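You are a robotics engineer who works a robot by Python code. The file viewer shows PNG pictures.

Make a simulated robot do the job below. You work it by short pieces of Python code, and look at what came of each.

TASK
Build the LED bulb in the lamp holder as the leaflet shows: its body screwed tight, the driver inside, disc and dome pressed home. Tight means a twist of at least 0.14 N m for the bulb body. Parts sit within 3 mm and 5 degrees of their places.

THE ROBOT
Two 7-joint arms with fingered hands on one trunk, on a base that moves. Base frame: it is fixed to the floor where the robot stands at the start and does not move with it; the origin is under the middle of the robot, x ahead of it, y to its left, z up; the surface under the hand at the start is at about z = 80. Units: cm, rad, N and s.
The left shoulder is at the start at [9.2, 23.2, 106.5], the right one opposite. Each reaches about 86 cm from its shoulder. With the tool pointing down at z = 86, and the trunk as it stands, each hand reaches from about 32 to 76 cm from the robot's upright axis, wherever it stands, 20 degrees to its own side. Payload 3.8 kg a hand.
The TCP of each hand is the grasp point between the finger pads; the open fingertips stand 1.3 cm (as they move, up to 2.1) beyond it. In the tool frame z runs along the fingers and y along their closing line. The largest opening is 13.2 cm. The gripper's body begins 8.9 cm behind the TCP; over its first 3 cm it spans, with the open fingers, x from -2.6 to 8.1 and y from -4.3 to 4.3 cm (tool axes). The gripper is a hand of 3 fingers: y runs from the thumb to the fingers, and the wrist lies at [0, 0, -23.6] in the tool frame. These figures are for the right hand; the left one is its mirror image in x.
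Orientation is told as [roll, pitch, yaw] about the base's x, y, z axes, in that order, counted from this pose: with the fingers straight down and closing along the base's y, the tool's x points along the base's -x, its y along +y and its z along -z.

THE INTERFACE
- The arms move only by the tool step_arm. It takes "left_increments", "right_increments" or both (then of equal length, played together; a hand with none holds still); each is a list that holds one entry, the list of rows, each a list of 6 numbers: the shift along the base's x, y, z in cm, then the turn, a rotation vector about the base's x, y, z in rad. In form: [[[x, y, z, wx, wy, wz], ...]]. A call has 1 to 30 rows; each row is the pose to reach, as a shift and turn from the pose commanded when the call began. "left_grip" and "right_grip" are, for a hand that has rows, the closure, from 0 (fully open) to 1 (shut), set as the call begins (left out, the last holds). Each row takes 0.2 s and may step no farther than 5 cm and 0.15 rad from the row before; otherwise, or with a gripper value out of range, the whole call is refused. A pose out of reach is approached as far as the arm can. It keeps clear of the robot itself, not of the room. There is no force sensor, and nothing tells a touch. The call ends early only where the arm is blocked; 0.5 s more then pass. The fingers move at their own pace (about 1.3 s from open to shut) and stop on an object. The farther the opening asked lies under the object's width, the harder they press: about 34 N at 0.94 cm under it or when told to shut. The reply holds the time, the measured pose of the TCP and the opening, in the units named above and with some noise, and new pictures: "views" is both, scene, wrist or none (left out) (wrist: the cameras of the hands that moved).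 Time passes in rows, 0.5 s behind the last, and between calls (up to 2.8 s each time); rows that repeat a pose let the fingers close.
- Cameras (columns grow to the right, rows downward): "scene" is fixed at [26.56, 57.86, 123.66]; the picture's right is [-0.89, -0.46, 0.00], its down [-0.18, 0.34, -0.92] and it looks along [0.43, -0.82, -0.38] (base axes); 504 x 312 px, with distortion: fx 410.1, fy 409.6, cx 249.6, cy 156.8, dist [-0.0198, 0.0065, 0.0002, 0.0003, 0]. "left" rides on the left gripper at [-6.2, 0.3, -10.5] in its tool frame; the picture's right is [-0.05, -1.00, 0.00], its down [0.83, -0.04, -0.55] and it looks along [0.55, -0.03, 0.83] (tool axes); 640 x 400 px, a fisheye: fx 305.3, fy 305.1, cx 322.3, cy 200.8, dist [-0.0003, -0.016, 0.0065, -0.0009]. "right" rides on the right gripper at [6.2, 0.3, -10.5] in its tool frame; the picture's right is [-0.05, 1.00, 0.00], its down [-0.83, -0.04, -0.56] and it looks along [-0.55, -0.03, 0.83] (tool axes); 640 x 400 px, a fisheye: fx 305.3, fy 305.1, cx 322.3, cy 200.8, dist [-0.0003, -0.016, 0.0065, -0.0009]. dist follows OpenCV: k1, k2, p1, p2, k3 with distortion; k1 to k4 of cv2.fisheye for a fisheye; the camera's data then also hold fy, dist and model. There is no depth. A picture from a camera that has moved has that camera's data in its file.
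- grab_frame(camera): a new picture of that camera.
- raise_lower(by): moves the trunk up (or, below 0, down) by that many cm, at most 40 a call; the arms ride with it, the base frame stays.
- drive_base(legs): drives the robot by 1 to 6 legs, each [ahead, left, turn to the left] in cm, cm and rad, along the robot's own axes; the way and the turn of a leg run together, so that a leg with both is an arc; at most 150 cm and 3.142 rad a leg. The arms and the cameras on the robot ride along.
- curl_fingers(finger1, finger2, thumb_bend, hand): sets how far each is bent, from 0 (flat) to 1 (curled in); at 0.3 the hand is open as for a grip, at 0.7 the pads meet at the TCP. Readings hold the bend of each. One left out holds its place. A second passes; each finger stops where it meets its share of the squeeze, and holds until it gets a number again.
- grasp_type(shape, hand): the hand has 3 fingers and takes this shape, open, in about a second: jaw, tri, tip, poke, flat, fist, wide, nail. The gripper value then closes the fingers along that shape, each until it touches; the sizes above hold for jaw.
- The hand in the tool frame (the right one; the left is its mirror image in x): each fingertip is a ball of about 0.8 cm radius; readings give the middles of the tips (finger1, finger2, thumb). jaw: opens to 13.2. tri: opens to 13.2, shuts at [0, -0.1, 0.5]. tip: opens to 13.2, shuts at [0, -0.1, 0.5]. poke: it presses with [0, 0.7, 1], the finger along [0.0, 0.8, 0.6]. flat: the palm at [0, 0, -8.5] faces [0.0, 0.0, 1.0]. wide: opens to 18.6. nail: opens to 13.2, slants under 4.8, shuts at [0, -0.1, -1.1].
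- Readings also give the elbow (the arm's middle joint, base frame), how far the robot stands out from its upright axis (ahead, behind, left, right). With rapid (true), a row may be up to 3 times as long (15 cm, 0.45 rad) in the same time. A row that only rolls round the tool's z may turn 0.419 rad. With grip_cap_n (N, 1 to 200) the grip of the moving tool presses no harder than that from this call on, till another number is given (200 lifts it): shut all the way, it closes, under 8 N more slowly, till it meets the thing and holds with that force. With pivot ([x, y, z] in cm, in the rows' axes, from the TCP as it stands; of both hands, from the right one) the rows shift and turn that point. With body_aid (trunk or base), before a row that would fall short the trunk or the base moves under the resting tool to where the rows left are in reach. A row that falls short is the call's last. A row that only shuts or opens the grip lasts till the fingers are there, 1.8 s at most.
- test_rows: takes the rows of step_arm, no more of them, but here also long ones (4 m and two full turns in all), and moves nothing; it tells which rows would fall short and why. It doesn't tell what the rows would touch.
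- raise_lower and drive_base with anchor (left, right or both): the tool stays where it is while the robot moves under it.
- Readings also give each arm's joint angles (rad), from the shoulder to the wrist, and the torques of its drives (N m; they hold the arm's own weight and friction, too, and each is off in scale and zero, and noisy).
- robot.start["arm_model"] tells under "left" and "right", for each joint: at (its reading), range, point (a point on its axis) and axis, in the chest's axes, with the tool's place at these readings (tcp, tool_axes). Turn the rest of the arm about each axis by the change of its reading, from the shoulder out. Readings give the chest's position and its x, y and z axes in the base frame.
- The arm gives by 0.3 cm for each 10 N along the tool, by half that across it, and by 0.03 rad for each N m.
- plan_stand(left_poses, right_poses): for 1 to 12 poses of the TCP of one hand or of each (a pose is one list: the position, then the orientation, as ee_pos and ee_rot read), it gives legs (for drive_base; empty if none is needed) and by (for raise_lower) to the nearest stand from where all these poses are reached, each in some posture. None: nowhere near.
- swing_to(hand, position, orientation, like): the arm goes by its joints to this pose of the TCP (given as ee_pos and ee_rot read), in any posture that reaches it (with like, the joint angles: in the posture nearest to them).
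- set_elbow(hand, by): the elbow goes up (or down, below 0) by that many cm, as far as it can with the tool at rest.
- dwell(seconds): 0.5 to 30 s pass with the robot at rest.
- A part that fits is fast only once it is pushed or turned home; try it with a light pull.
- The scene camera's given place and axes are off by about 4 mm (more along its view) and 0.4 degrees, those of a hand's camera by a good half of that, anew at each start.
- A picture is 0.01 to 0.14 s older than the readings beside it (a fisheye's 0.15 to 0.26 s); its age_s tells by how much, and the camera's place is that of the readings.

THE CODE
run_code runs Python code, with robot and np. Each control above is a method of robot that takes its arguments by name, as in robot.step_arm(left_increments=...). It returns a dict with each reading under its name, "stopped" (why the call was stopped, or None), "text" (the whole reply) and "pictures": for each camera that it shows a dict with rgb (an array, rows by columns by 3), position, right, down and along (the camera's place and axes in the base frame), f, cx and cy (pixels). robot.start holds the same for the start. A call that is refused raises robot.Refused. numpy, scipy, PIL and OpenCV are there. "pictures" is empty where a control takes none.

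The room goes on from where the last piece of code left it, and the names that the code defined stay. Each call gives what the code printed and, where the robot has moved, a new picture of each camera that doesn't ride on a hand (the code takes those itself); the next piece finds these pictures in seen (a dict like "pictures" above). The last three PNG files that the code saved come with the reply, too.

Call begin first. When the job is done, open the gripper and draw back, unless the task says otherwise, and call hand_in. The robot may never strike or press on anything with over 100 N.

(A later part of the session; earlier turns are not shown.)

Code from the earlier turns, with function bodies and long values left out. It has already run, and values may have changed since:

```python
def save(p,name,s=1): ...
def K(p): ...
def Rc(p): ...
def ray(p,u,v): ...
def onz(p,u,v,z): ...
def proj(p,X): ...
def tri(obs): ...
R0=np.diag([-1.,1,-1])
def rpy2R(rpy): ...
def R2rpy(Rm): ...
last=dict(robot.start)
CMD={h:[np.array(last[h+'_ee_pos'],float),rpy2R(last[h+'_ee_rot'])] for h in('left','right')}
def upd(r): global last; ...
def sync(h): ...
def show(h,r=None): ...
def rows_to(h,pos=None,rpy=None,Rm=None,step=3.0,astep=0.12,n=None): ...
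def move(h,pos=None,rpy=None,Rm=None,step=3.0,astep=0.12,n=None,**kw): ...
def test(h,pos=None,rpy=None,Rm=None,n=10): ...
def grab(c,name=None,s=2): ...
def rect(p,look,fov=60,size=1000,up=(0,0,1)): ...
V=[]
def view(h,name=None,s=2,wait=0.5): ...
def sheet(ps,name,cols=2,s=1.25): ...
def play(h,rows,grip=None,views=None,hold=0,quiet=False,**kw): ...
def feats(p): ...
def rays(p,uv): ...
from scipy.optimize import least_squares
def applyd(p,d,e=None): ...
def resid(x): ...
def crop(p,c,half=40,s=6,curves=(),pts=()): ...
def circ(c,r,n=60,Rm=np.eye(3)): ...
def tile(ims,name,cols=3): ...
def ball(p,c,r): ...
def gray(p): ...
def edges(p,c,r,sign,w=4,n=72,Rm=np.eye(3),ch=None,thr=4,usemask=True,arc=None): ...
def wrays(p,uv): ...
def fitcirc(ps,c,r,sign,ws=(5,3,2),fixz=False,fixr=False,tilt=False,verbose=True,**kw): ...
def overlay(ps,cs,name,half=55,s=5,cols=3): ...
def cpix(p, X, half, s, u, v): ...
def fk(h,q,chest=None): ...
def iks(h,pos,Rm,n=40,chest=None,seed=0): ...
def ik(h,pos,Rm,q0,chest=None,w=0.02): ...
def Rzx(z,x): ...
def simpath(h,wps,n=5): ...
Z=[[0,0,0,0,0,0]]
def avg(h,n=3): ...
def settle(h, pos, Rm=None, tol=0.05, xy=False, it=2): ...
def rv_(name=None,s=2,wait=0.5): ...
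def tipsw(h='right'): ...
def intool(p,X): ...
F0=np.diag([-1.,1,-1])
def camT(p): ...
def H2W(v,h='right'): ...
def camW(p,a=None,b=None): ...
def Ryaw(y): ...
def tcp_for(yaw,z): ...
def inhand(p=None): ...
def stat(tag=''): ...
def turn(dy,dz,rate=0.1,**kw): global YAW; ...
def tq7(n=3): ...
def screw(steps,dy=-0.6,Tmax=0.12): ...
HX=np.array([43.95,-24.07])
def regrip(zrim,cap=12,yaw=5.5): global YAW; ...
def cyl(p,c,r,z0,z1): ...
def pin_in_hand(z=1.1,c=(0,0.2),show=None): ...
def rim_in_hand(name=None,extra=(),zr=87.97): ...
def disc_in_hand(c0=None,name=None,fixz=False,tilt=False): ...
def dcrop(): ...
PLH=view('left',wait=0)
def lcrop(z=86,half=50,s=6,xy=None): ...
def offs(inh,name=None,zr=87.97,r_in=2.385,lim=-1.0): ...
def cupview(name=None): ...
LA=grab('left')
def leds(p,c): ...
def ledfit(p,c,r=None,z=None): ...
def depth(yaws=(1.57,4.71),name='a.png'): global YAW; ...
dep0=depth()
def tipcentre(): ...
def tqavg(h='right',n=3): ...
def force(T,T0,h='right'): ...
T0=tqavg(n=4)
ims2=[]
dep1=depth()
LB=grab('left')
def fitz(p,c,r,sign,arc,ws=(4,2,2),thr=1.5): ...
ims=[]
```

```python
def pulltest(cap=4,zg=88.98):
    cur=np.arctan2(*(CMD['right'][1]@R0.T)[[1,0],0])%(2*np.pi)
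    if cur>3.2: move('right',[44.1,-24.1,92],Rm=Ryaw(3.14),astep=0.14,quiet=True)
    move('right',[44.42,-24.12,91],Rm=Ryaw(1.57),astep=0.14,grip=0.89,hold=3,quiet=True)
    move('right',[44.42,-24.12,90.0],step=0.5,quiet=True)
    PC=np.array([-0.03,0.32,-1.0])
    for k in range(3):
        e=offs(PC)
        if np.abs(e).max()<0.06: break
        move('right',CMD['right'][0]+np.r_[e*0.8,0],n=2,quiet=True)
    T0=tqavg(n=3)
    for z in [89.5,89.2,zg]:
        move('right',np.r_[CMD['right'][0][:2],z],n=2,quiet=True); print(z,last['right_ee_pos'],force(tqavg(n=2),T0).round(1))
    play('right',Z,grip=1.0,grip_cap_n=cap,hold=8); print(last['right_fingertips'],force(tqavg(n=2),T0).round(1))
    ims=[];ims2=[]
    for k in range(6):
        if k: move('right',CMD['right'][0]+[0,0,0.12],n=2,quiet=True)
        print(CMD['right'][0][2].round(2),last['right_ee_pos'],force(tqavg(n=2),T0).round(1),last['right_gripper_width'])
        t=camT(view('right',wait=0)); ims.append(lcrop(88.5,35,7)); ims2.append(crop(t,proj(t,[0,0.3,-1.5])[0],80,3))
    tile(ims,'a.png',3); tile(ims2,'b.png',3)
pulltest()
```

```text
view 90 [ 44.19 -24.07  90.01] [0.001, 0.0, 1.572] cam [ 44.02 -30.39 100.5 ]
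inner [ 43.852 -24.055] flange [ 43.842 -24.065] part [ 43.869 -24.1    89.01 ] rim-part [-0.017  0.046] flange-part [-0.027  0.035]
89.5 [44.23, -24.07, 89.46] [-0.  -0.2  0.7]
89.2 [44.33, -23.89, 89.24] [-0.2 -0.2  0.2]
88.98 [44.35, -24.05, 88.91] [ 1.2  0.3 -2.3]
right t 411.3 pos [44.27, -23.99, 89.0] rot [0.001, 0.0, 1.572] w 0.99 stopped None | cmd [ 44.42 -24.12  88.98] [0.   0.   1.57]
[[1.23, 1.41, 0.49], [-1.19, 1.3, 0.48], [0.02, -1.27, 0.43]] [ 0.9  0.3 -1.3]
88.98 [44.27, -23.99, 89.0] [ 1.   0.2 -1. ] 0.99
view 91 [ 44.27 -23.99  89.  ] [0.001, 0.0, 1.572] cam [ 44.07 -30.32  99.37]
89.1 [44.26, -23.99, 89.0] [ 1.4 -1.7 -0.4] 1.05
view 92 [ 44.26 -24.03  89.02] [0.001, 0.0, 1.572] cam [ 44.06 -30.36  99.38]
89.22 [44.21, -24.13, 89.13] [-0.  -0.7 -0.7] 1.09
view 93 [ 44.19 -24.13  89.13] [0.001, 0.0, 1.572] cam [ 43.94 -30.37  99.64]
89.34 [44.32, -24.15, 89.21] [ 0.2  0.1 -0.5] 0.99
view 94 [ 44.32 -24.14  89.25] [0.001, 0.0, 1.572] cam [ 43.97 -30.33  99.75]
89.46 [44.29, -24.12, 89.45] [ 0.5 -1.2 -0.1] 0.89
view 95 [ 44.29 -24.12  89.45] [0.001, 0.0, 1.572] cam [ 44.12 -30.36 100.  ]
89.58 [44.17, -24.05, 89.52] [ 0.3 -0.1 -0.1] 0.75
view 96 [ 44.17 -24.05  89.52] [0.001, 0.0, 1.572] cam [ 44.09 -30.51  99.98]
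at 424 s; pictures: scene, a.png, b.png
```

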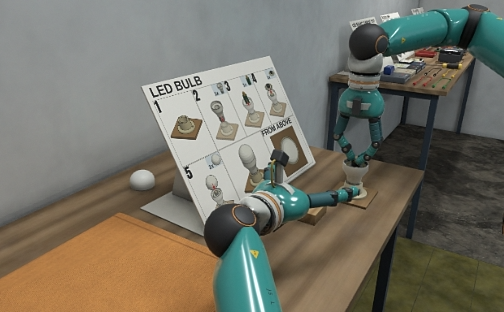

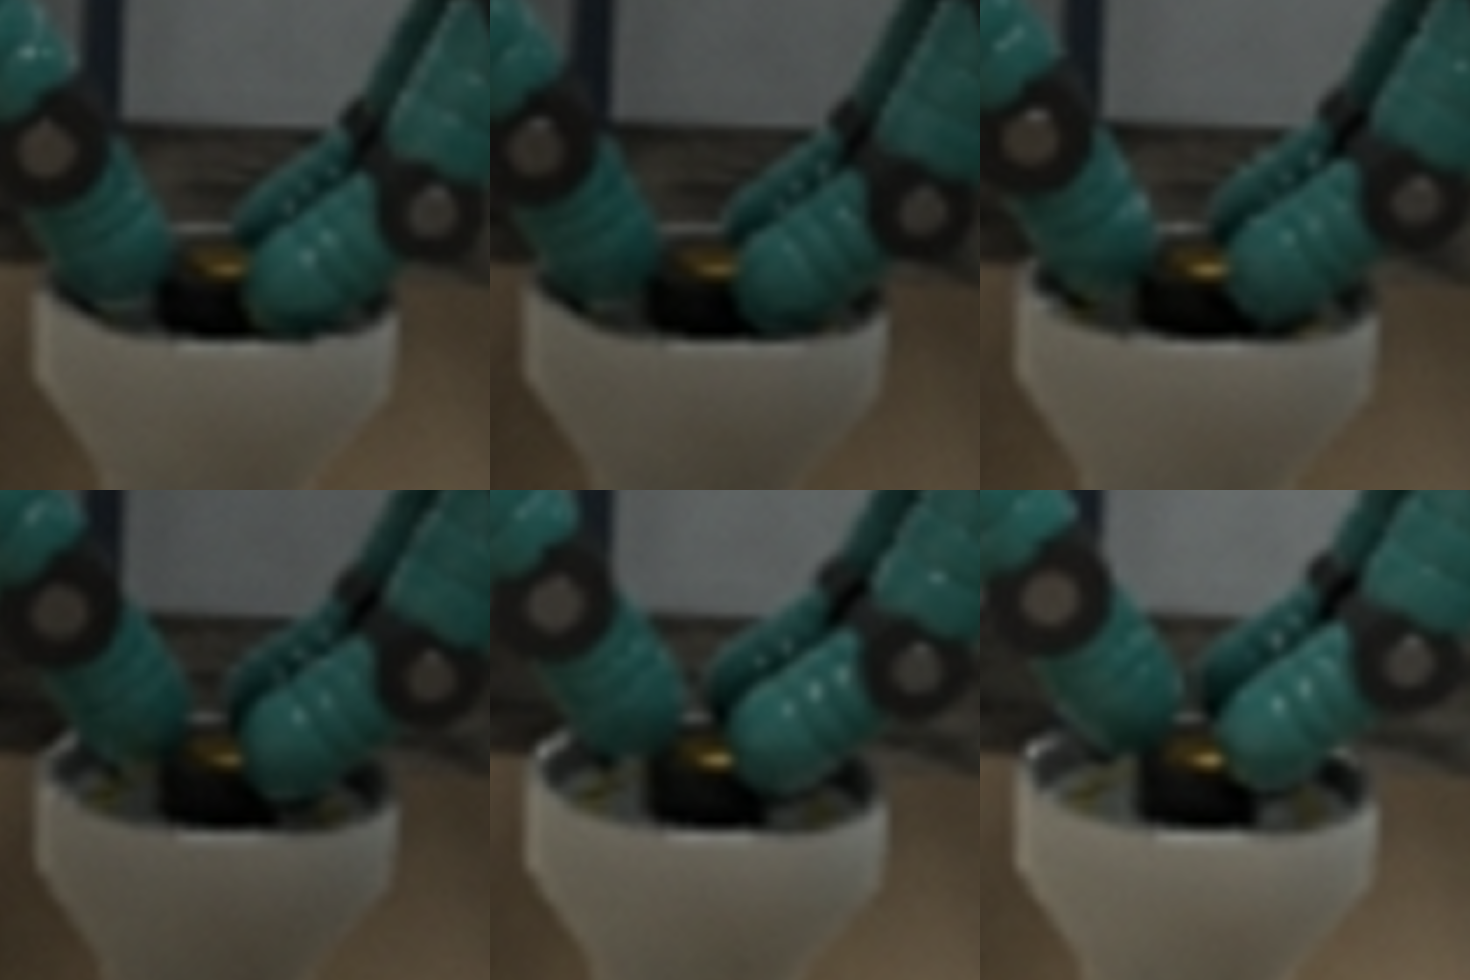

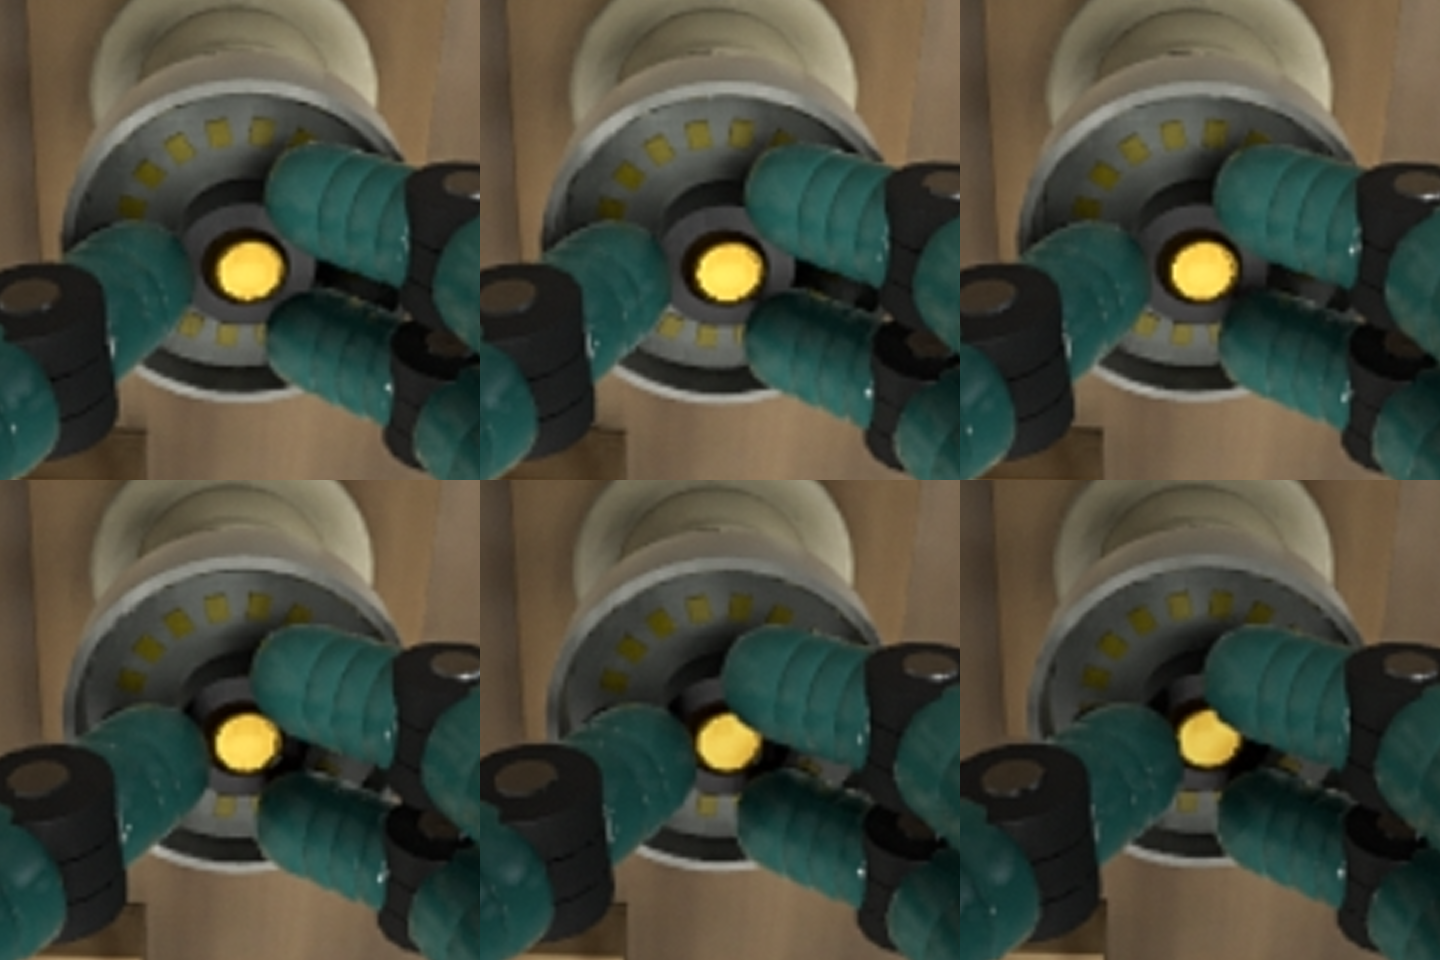

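```python
move('right',CMD['right'][0]+[0,0,0.9],n=3,quiet=True)
play('right',Z,grip=0.95,grip_cap_n=30,hold=4); print(last['right_fingertips'])
move('right',[45.05,-24.12,90.2],step=0.5,quiet=True)
PC=np.array([0.0,np.array(last['right_fingertips'])[:2,1].mean()+0.05,-1.4]); print(PC)
for k in range(4):
    e=offs(PC,'c.png',r_in=0.97)
    if np.abs(e).max()<0.06: break
    move('right',CMD['right'][0]+np.r_[e*0.8,0],n=2,quiet=True)
T0=tqavg(n=4)
ims=[];ims2=[]
move('right',np.r_[CMD['right'][0][:2],89.85],n=3,quiet=True)
for k in range(9):
    move('right',CMD['right'][0]+[0,0,-0.18],n=2,quiet=True); T=tqavg(n=2); Fo=force(T,T0)
    print('cmd',CMD['right'][0][2].round(2),last['right_ee_pos'],'F',Fo.round(1),last['right_gripper_width'],last['right_fingertips'])
    t=camT(view('right',wait=0)); ims.append(lcrop(88.5,35,7)); ims2.append(crop(t,proj(t,[0,0.9,-1.5])[0],80,3))
    if Fo[2]<-33 or np.abs(Fo[:2]).max()>12: break
tile(ims,'a.png',3); tile(ims2,'b.png',3)
```

```text
right t 428.4 pos [44.37, -24.02, 90.27] rot [0.001, 0.0, 1.572] w 0.73 stopped None | cmd [ 44.42 -24.12  90.48] [0.   0.   1.57]
[[1.22, 1.08, 0.52], [-1.17, 1.14, 0.53], [0.05, -1.25, 0.49]]
[ 0.    1.16 -1.4 ]
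view 97 [ 44.84 -24.05  90.16] [0.001, 0.0, 1.572] cam [ 44.62 -30.33 100.75]
inner [ 43.841 -24.034] flange [ 43.833 -24.046] part [ 43.679 -24.051  88.761] rim-part [0.162 0.018] flange-part [0.155 0.006]
view 98 [ 45.12 -24.18  90.19] [0.001, 0.0, 1.572] cam [ 44.88 -30.35 100.69]
inner [ 44.04  -24.209] flange [ 44.039 -24.226] part [ 43.959 -24.181  88.791] rim-part [ 0.082 -0.027] flange-part [ 0.08  -0.045]
view 99 [ 45.12 -24.19  90.19] [0.001, 0.0, 1.572] cam [ 44.88 -30.36 100.68]
inner [ 43.993 -24.125] flange [ 43.997 -24.142] part [ 43.959 -24.191  88.791] rim-part [0.034 0.067] flange-part [0.039 0.049]
cmd 89.67 [45.12, -24.0, 89.78] F [ 0.3  0.6 -4.8] 0.73 [[1.22, 1.08, 0.52], [-1.26, 1.06, 0.48], [0.05, -1.25, 0.49]]
view 100 [ 45.12 -24.    89.78] [0.001, 0.0, 1.572] cam [ 44.85 -30.35 100.29]
cmd 89.49 [45.27, -24.11, 89.85] F [ 0.3  1.1 -7.7] 0.7 [[1.21, 1.12, 0.57], [-1.26, 1.06, 0.48], [0.05, -1.25, 0.49]]
view 101 [ 45.27 -24.11  89.85] [-0.001, 0.0, 1.571] cam [ 44.87 -30.34 100.34]
cmd 89.31 [45.23, -24.12, 89.65] F [-0.2  0.9 -9.1] 0.8 [[1.19, 1.05, 0.51], [-1.26, 1.06, 0.48], [0.05, -1.25, 0.49]]
view 102 [ 45.23 -24.12  89.65] [-0.001, 0.0, 1.572] cam [ 44.81 -30.35 100.26]
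cmd 89.13 [45.24, -24.09, 89.81] F [  1.3   2.4 -15.9] 0.65 [[1.19, 1.05, 0.51], [-1.26, 1.06, 0.48], [0.05, -1.25, 0.49]]
view 103 [ 45.24 -24.09  89.81] [-0.001, 0.0, 1.572] cam [ 44.87 -30.33 100.32]
cmd 88.95 [45.28, -24.09, 89.7] F [  1.3   2.3 -16.3] 0.75 [[1.22, 1.11, 0.5], [-1.17, 1.08, 0.47], [0.05, -1.25, 0.49]]
view 104 [ 45.28 -24.09  89.7 ] [-0.001, 0.0, 1.572] cam [ 44.87 -30.33 100.29]
cmd 88.77 [45.17, -23.98, 89.64] F [  1.3   2.5 -20.8] 0.74 [[1.22, 1.11, 0.5], [-1.17, 1.08, 0.47], [0.05, -1.25, 0.49]]
view 105 [ 45.17 -23.98  89.64] [-0.003, -0.001, 1.572] cam [ 44.83 -30.4  100.32]
cmd 88.59 [45.15, -23.97, 89.63] F [  0.8   4.6 -24.8] 0.72 [[1.18, 1.06, 0.52], [-1.25, 1.15, 0.47], [0.05, -1.25, 0.49]]
view 106 [ 45.15 -23.97  89.63] [-0.003, -0.001, 1.572] cam [ 44.8  -30.38 100.32]
cmd 88.41 [45.21, -23.97, 89.65] F [  0.4   3.7 -29.1] 0.71 [[1.18, 1.06, 0.52], [-1.25, 1.15, 0.47], [0.05, -1.25, 0.49]]
view 107 [ 45.21 -23.97  89.65] [-0.005, -0.003, 1.572] cam [ 44.94 -30.33 100.17]
cmd 88.23 [45.22, -23.97, 89.66] F [  1.1   4.4 -33.9] 0.71 [[1.18, 1.06, 0.52], [-1.25, 1.15, 0.47], [0.05, -1.25, 0.49]]
view 108 [ 45.22 -23.97  89.66] [-0.006, -0.002, 1.573] cam [ 44.95 -30.33 100.18]
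at 450 s; pictures: scene, c.png, a.png, b.png
```

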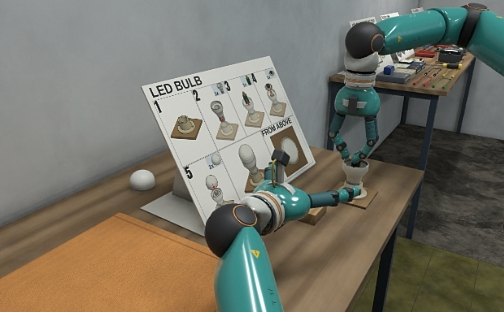

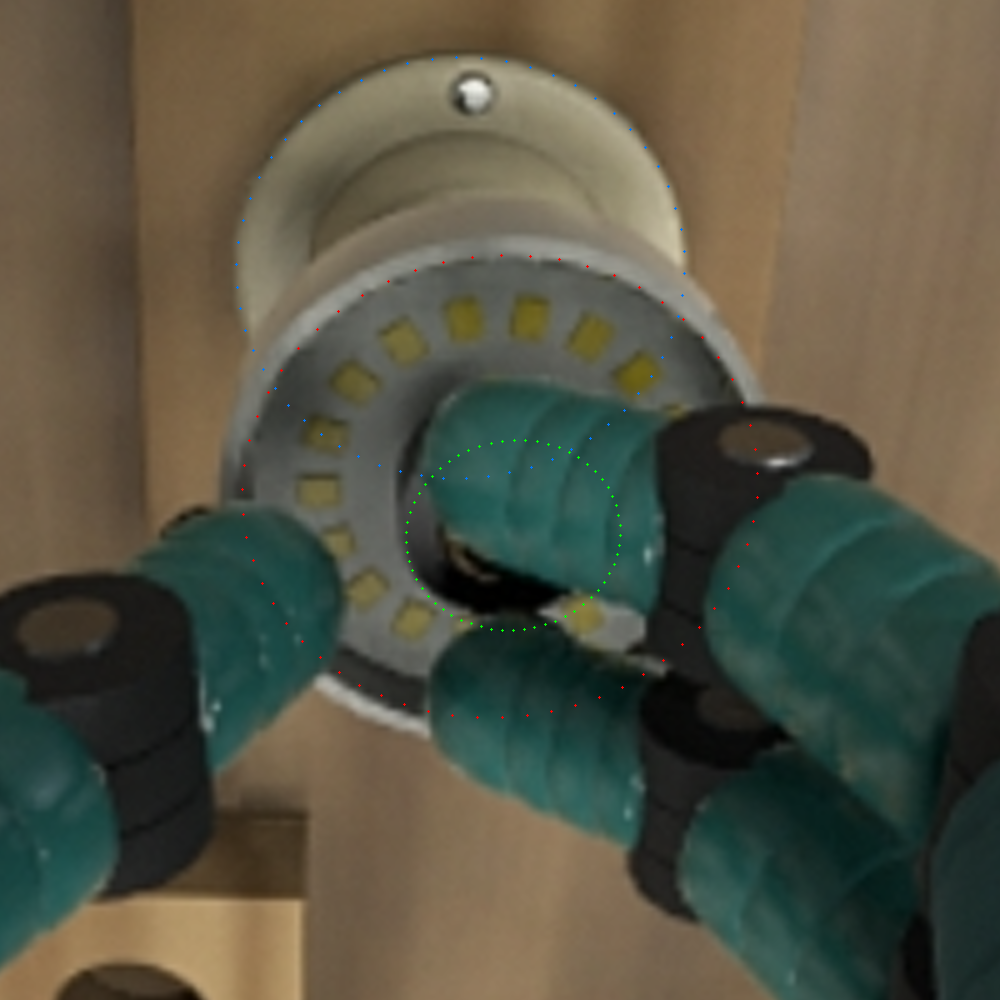

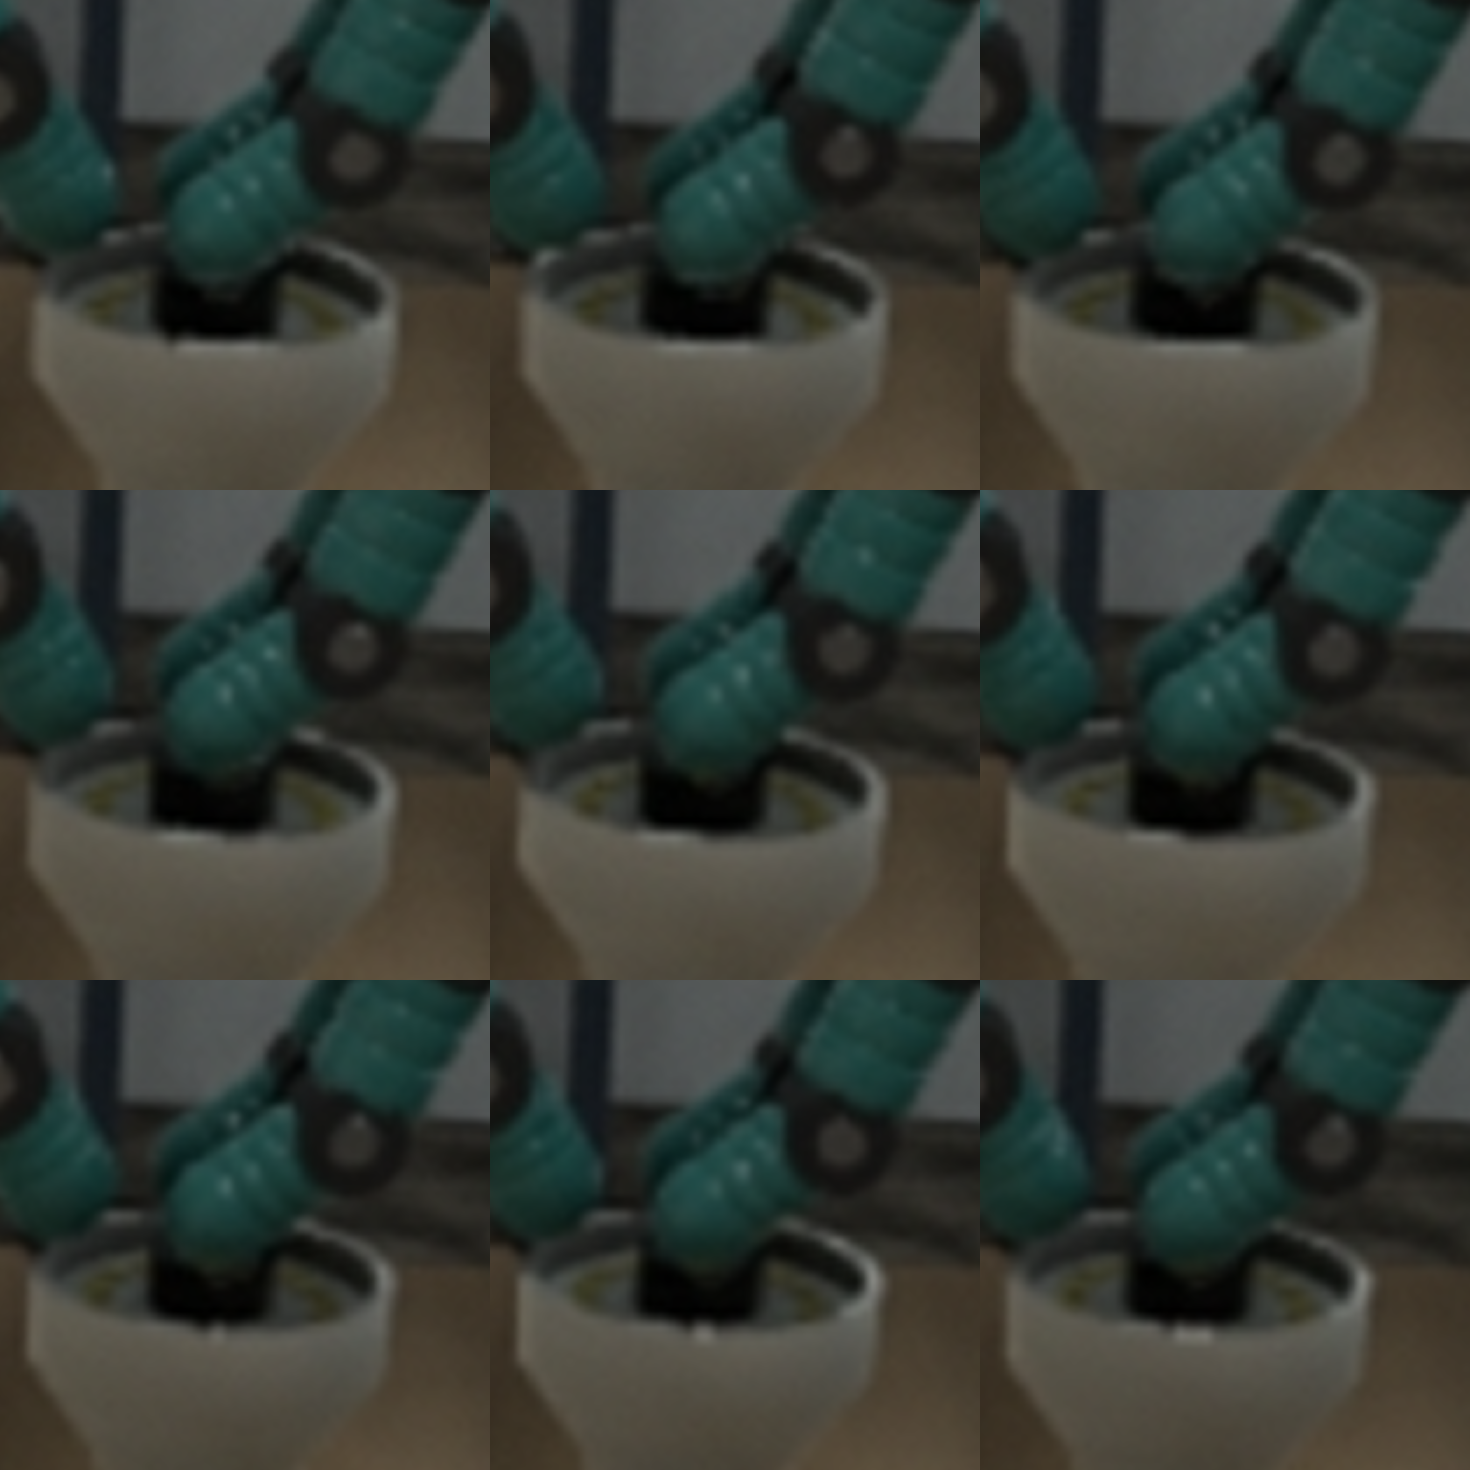

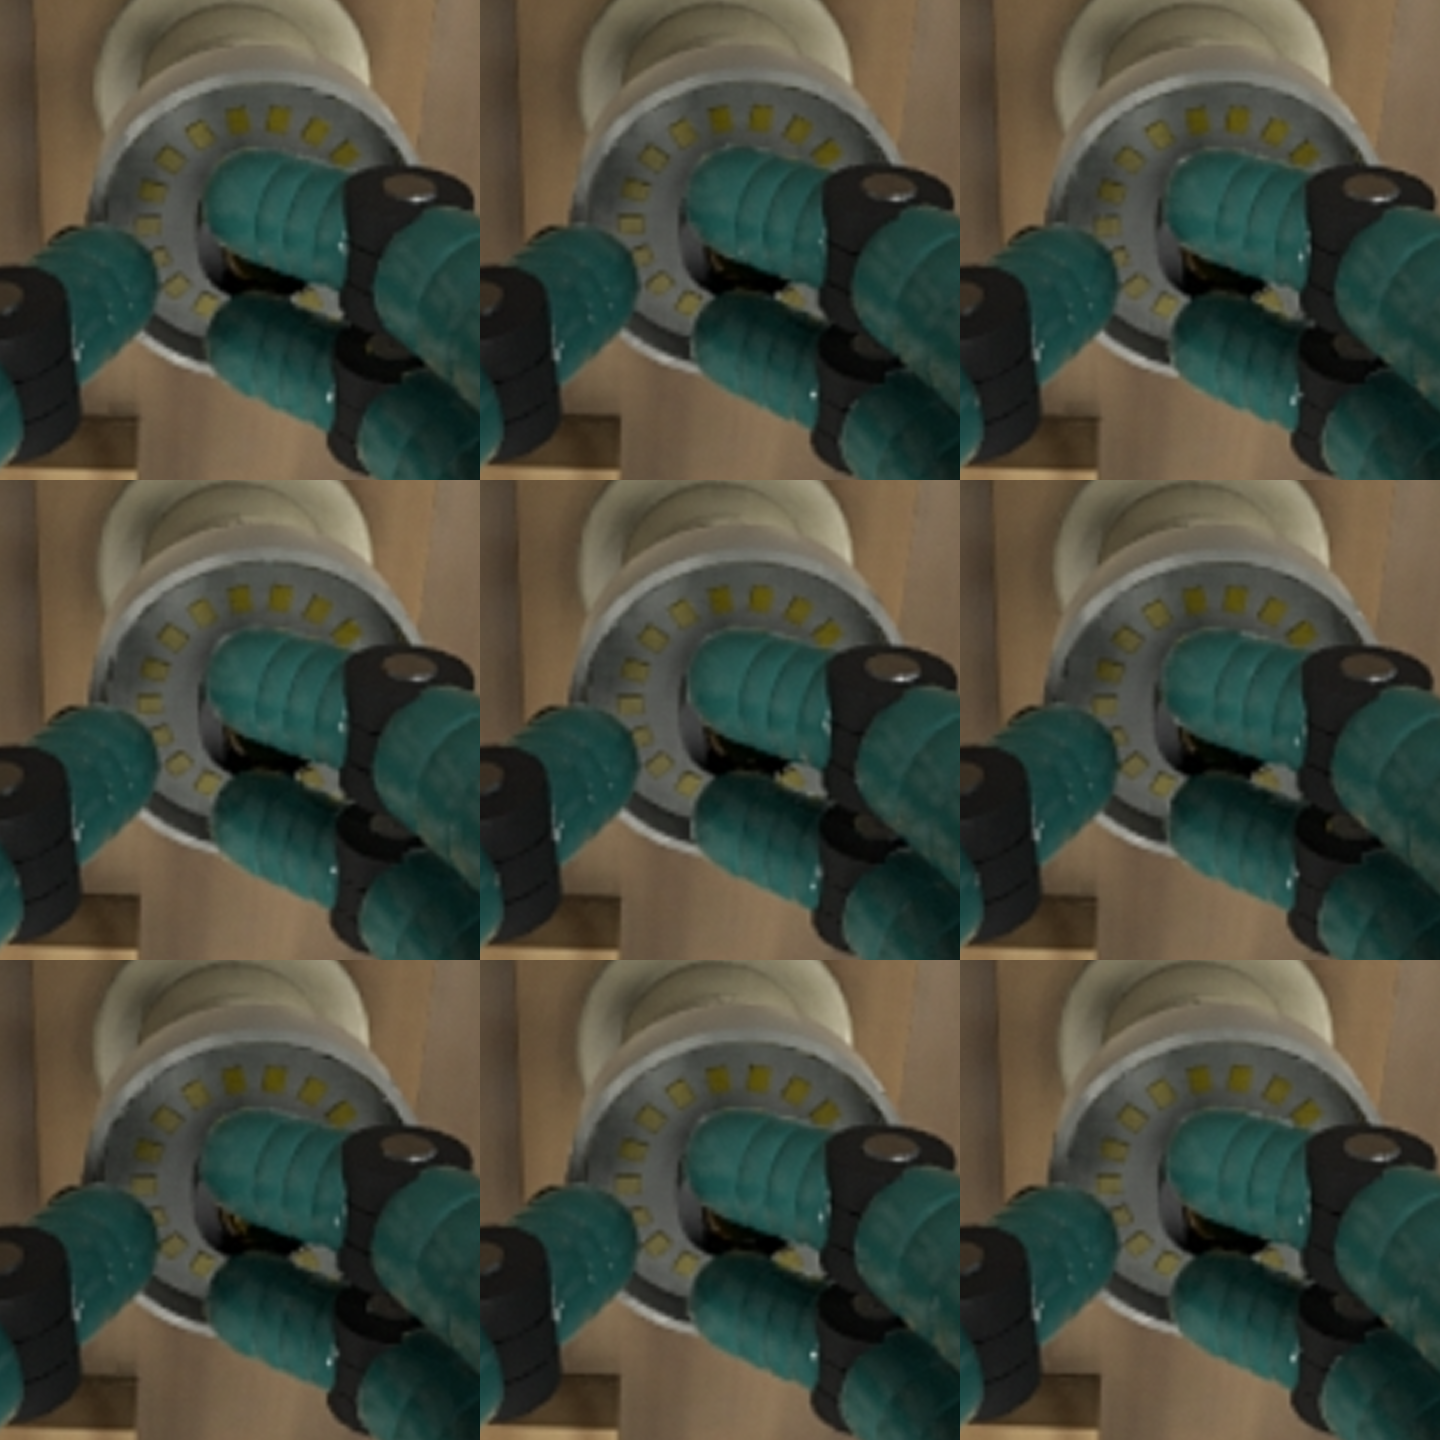

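```python
move('right',np.r_[CMD['right'][0][:2],90.6],n=6)
move('right',[44.1,-24.1,92],Rm=Ryaw(1.57),grip=0.5,hold=3)
dep2=depth(name='c.png'); print(dep0,dep1,dep2)
pulltest(cap=12,zg=88.85)
```

```text
right t 451.4 pos [45.19, -24.04, 90.49] rot [-0.002, 0.0, 1.571] w 0.82 stopped None | cmd [ 45.24 -24.14  90.6 ] [0.   0.   1.57]
right t 452.4 pos [44.09, -24.09, 92.08] rot [-0.001, 0.0, 1.571] w 6.52 stopped None | cmd [ 44.1 -24.1  92. ] [0.   0.   1.57]
view 109 [ 44.11 -24.09  92.05] [-0.001, 0.0, 1.571] cam [ 43.79 -30.46 102.52]
c [ 44.018 -24.07   88.081] r 2.69 tilt [0. 0.] n 72 mad 0.006
yaw 1.57 led-rim [-0.005  0.012 -0.563] 18 parallax depth 0.536 pin [-0.064  0.082] collar [-0.002  0.05 ]
view 110 [ 43.94 -24.08  91.81] [0.002, 0.001, -1.578] cam [ 44.37 -17.87 102.46]
c [ 43.931 -24.109  87.968] r 2.69 tilt [0. 0.] n 72 mad 0.006
yaw 4.71 led-rim [-0.002 -0.028 -0.603] 18 parallax depth 0.538 pin [-0.002 -0.029] collar [-0.    -0.046]
mean depth 0.5366877997168626
0.534254349314915 0.5397994101879289 0.5366877997168626
view 111 [ 44.31 -24.13  89.86] [-0.002, 0.0, 1.57] cam [ 44.08 -30.24 100.44]
inner [ 43.929 -24.174] flange [ 43.935 -24.184] part [ 43.992 -24.16   88.859] rim-part [-0.063 -0.014] flange-part [-0.057 -0.024]
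view 112 [ 44.3  -24.03  89.87] [-0.002, 0.0, 1.57] cam [ 44.09 -30.27 100.44]
inner [ 43.96  -24.164] flange [ 43.96 -24.17] part [ 43.982 -24.06   88.869] rim-part [-0.022 -0.104] flange-part [-0.022 -0.111]
view 113 [ 44.31 -24.08  90.  ] [-0.002, 0.0, 1.568] cam [ 43.98 -30.45 100.44]
inner [ 44.014 -24.035] flange [ 44.019 -24.064] part [ 43.992 -24.109  88.999] rim-part [0.022 0.074] flange-part [0.027 0.045]
89.5 [44.36, -24.09, 89.33] [-0.2 -0.1  0.2]
89.2 [44.19, -24.06, 89.05] [ 0.6  0.2 -1.7]
88.85 [44.25, -24.03, 88.99] [ 0.4  0.2 -4.8]
right t 478.8 pos [44.12, -23.95, 88.92] rot [0.0, 0.0, 1.569] w 0.93 stopped None | cmd [ 44.37 -24.17  88.85] [0.   0.   1.57]
[[1.18, 1.09, 0.52], [-1.26, 1.07, 0.49], [0.07, -1.34, 0.33]] [ 1.3  0.2 -3.8]
88.85 [44.12, -23.95, 88.92] [ 1.3  0.1 -3.8] 0.93
view 114 [ 44.12 -23.95  88.92] [0.0, 0.0, 1.569] cam [ 43.83 -30.32  99.37]
88.97 [44.14, -23.96, 88.95] [ 2.2 -0.7 -0.9] 0.91
view 115 [ 44.15 -23.95  88.96] [0.001, 0.0, 1.57] cam [ 43.87 -30.33  99.4 ]
89.09 [44.17, -24.18, 89.0] [ 2.4 -0.9  0.2] 0.84
view 116 [ 44.17 -24.18  89.01] [0.001, 0.0, 1.57] cam [ 43.99 -30.26  99.43]
89.21 [44.03, -24.14, 89.3] [ 3.7 -0.6 -2.9] 0.69
view 117 [ 44.05 -24.14  89.31] [0.001, -0.002, 1.569] cam [ 43.79 -30.37  99.74]
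89.33 [44.05, -24.14, 89.31] [ 3.6 -0.7 -2. ] 0.68
view 118 [ 44.05 -24.14  89.31] [0.001, -0.002, 1.569] cam [ 43.79 -30.37  99.75]
89.45 [44.06, -24.14, 89.33] [ 5.  -0.2 -0.4] 0.66
view 119 [ 44.06 -24.14  89.33] [0.002, 0.001, 1.571] cam [ 43.91 -30.34  99.76]
at 489 s; pictures: scene, c.png, a.png, b.png
```

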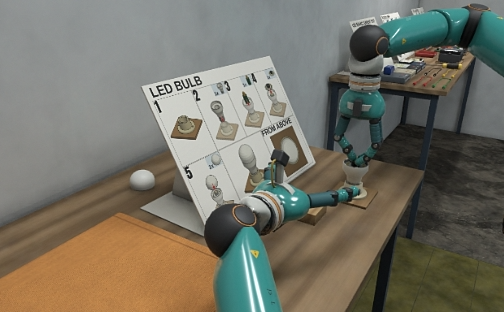

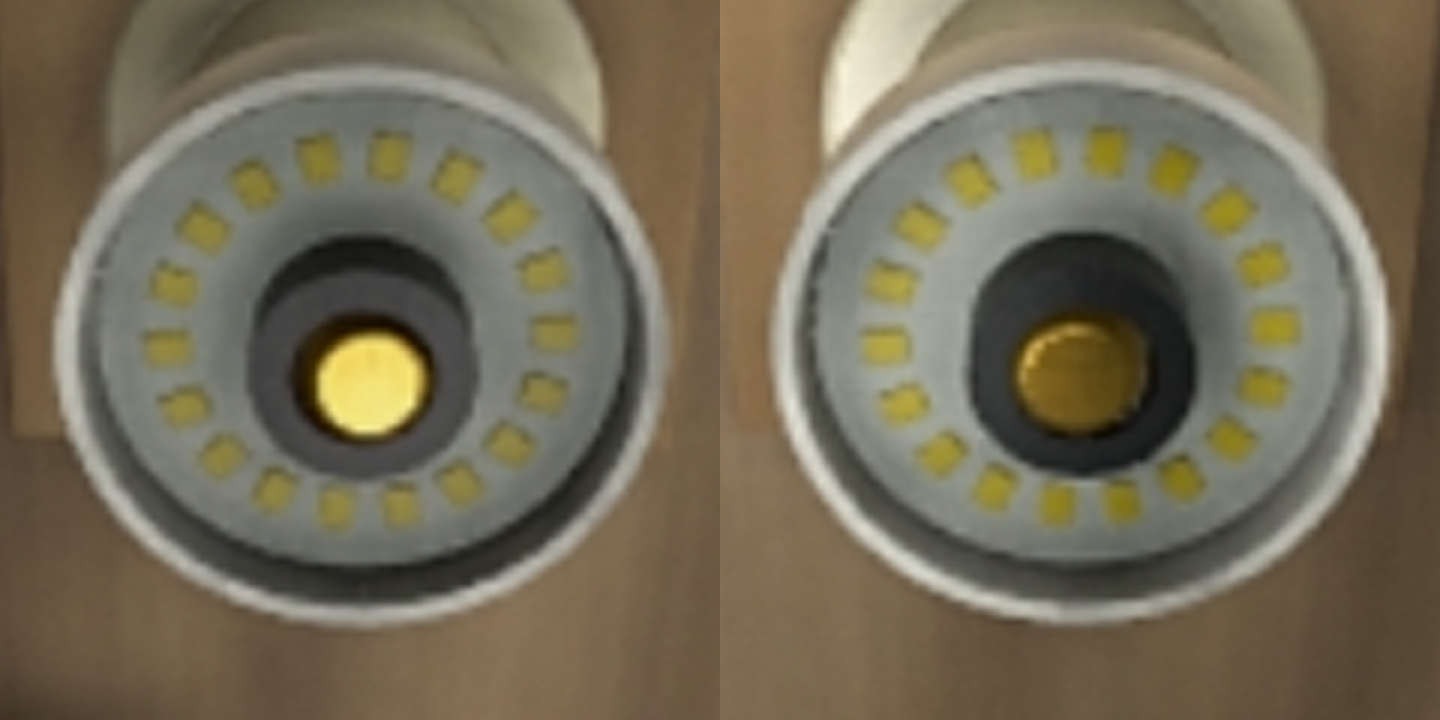

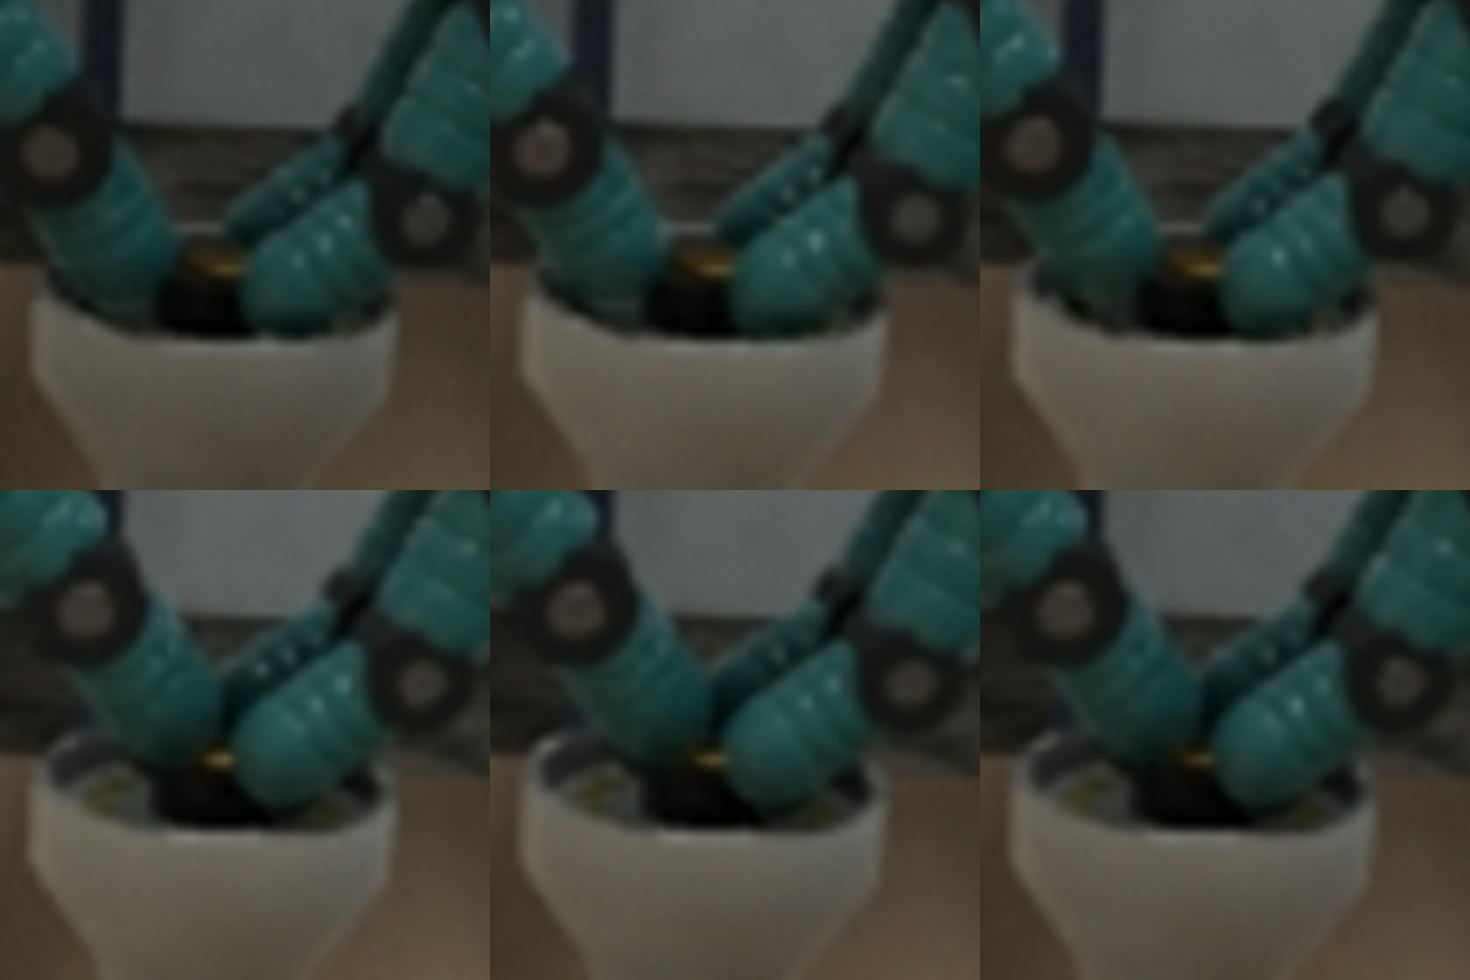

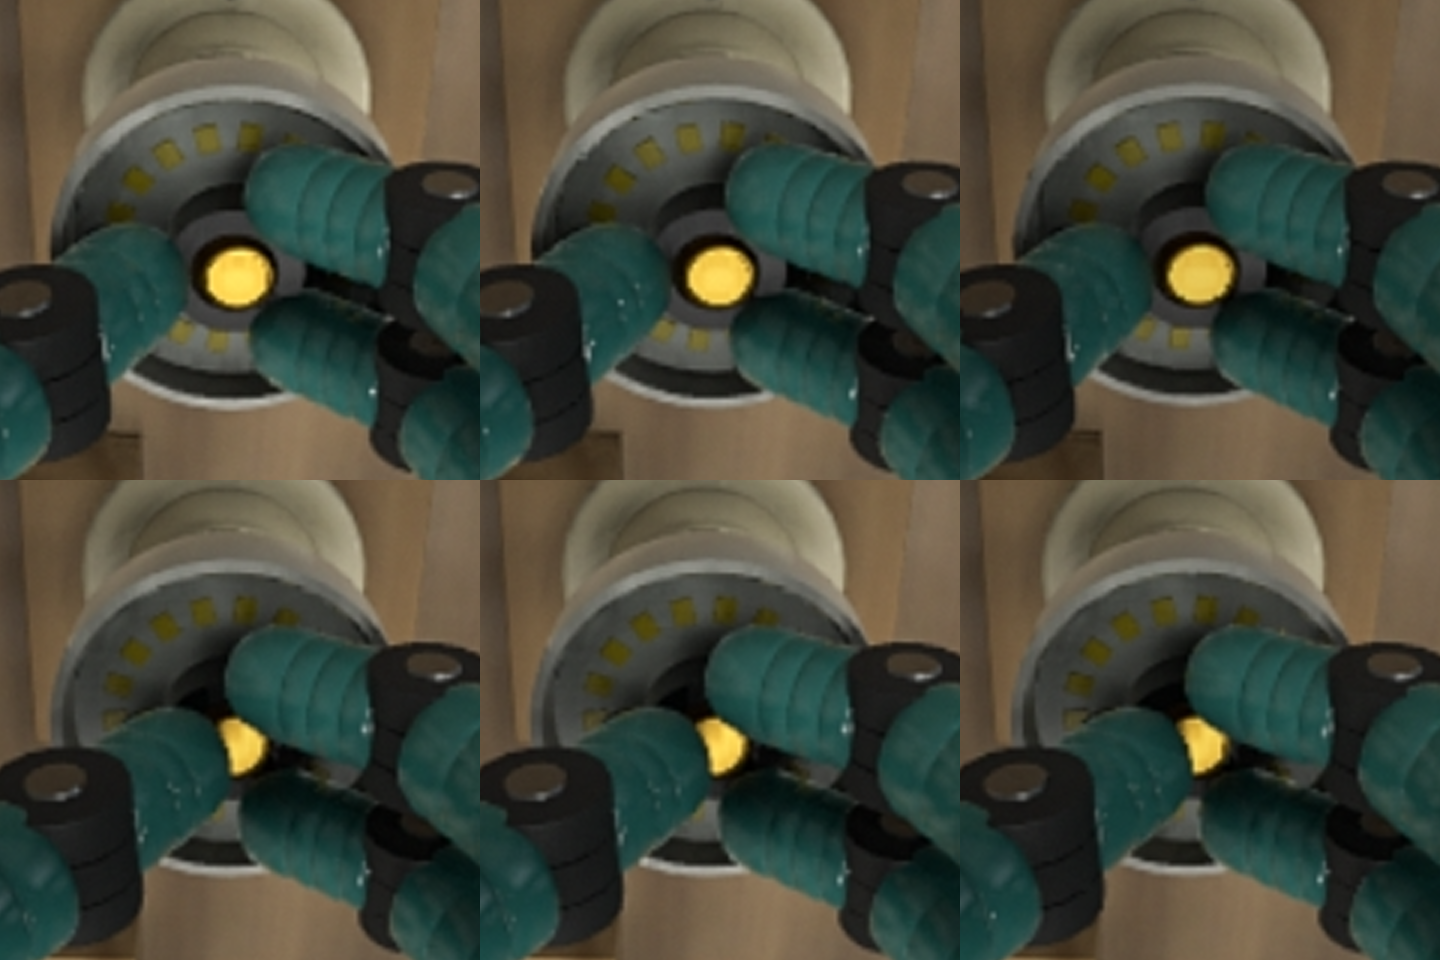

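```python
play('right',Z,grip=0.9,hold=3,quiet=True)
move('right',CMD['right'][0]+[0,0,2.5],n=6)
ims=[]
for i in [71,72,73,74,75,76,91,114,116]:
    p=V[i]; c=camW(p); xt=p['eeR'][:,0]; c0=np.array([43.97,-24.1,87.97])
    yi=fitcirc([c],c0,2.495,1,ws=(3,2,2),usemask=False,fixr=True,fixz=True,arc=lambda X:(X-c0)@xt>1.0 or (X-c0)@xt<-2.2,verbose=False)
    try:
        zc=fitz(c,yi[:3]-[0,0,0.45 if i>71 else 0.1],2.385,-1,lambda X:(X-c0)@xt<-2.15,ws=(4,3,2),thr=4)
        print(i,p['ee'][2],'plate depth',round(yi[2]-zc[0],2),zc[1:])
    except Exception as ex: print(i,ex)
    ims.append(crop(c,proj(c,yi[:3]-1.8*xt)[0],30,8))
tile(ims,'a.png',3)
```

```text
right t 491.8 pos [44.33, -24.1, 91.74] rot [-0.001, 0.001, 1.571] w 1.32 stopped None | cmd [ 44.37 -24.17  91.95] [0.   0.   1.57]
71 89.52 plate depth -0.02 (8, np.float64(0.006295220867252871))
72 89.14 plate depth 0.28 (13, np.float64(0.031706758037938876))
73 88.92 plate depth 0.51 (14, np.float64(0.0057311839516815954))
74 88.89 plate depth 0.55 (13, np.float64(0.006703000933190761))
75 88.87 plate depth 0.58 (16, np.float64(0.005771232833644113))
76 89.91 plate depth 0.47 (19, np.float64(0.007210446399989134))
91 89.0 plate depth 0.54 (17, np.float64(0.0060450993965135424))
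114 88.92 plate depth 0.53 (19, np.float64(0.011212326775590586))
116 89.01 plate depth 0.53 (13, np.float64(0.0053585602852024294))
at 492 s; pictures: scene, a.png
```

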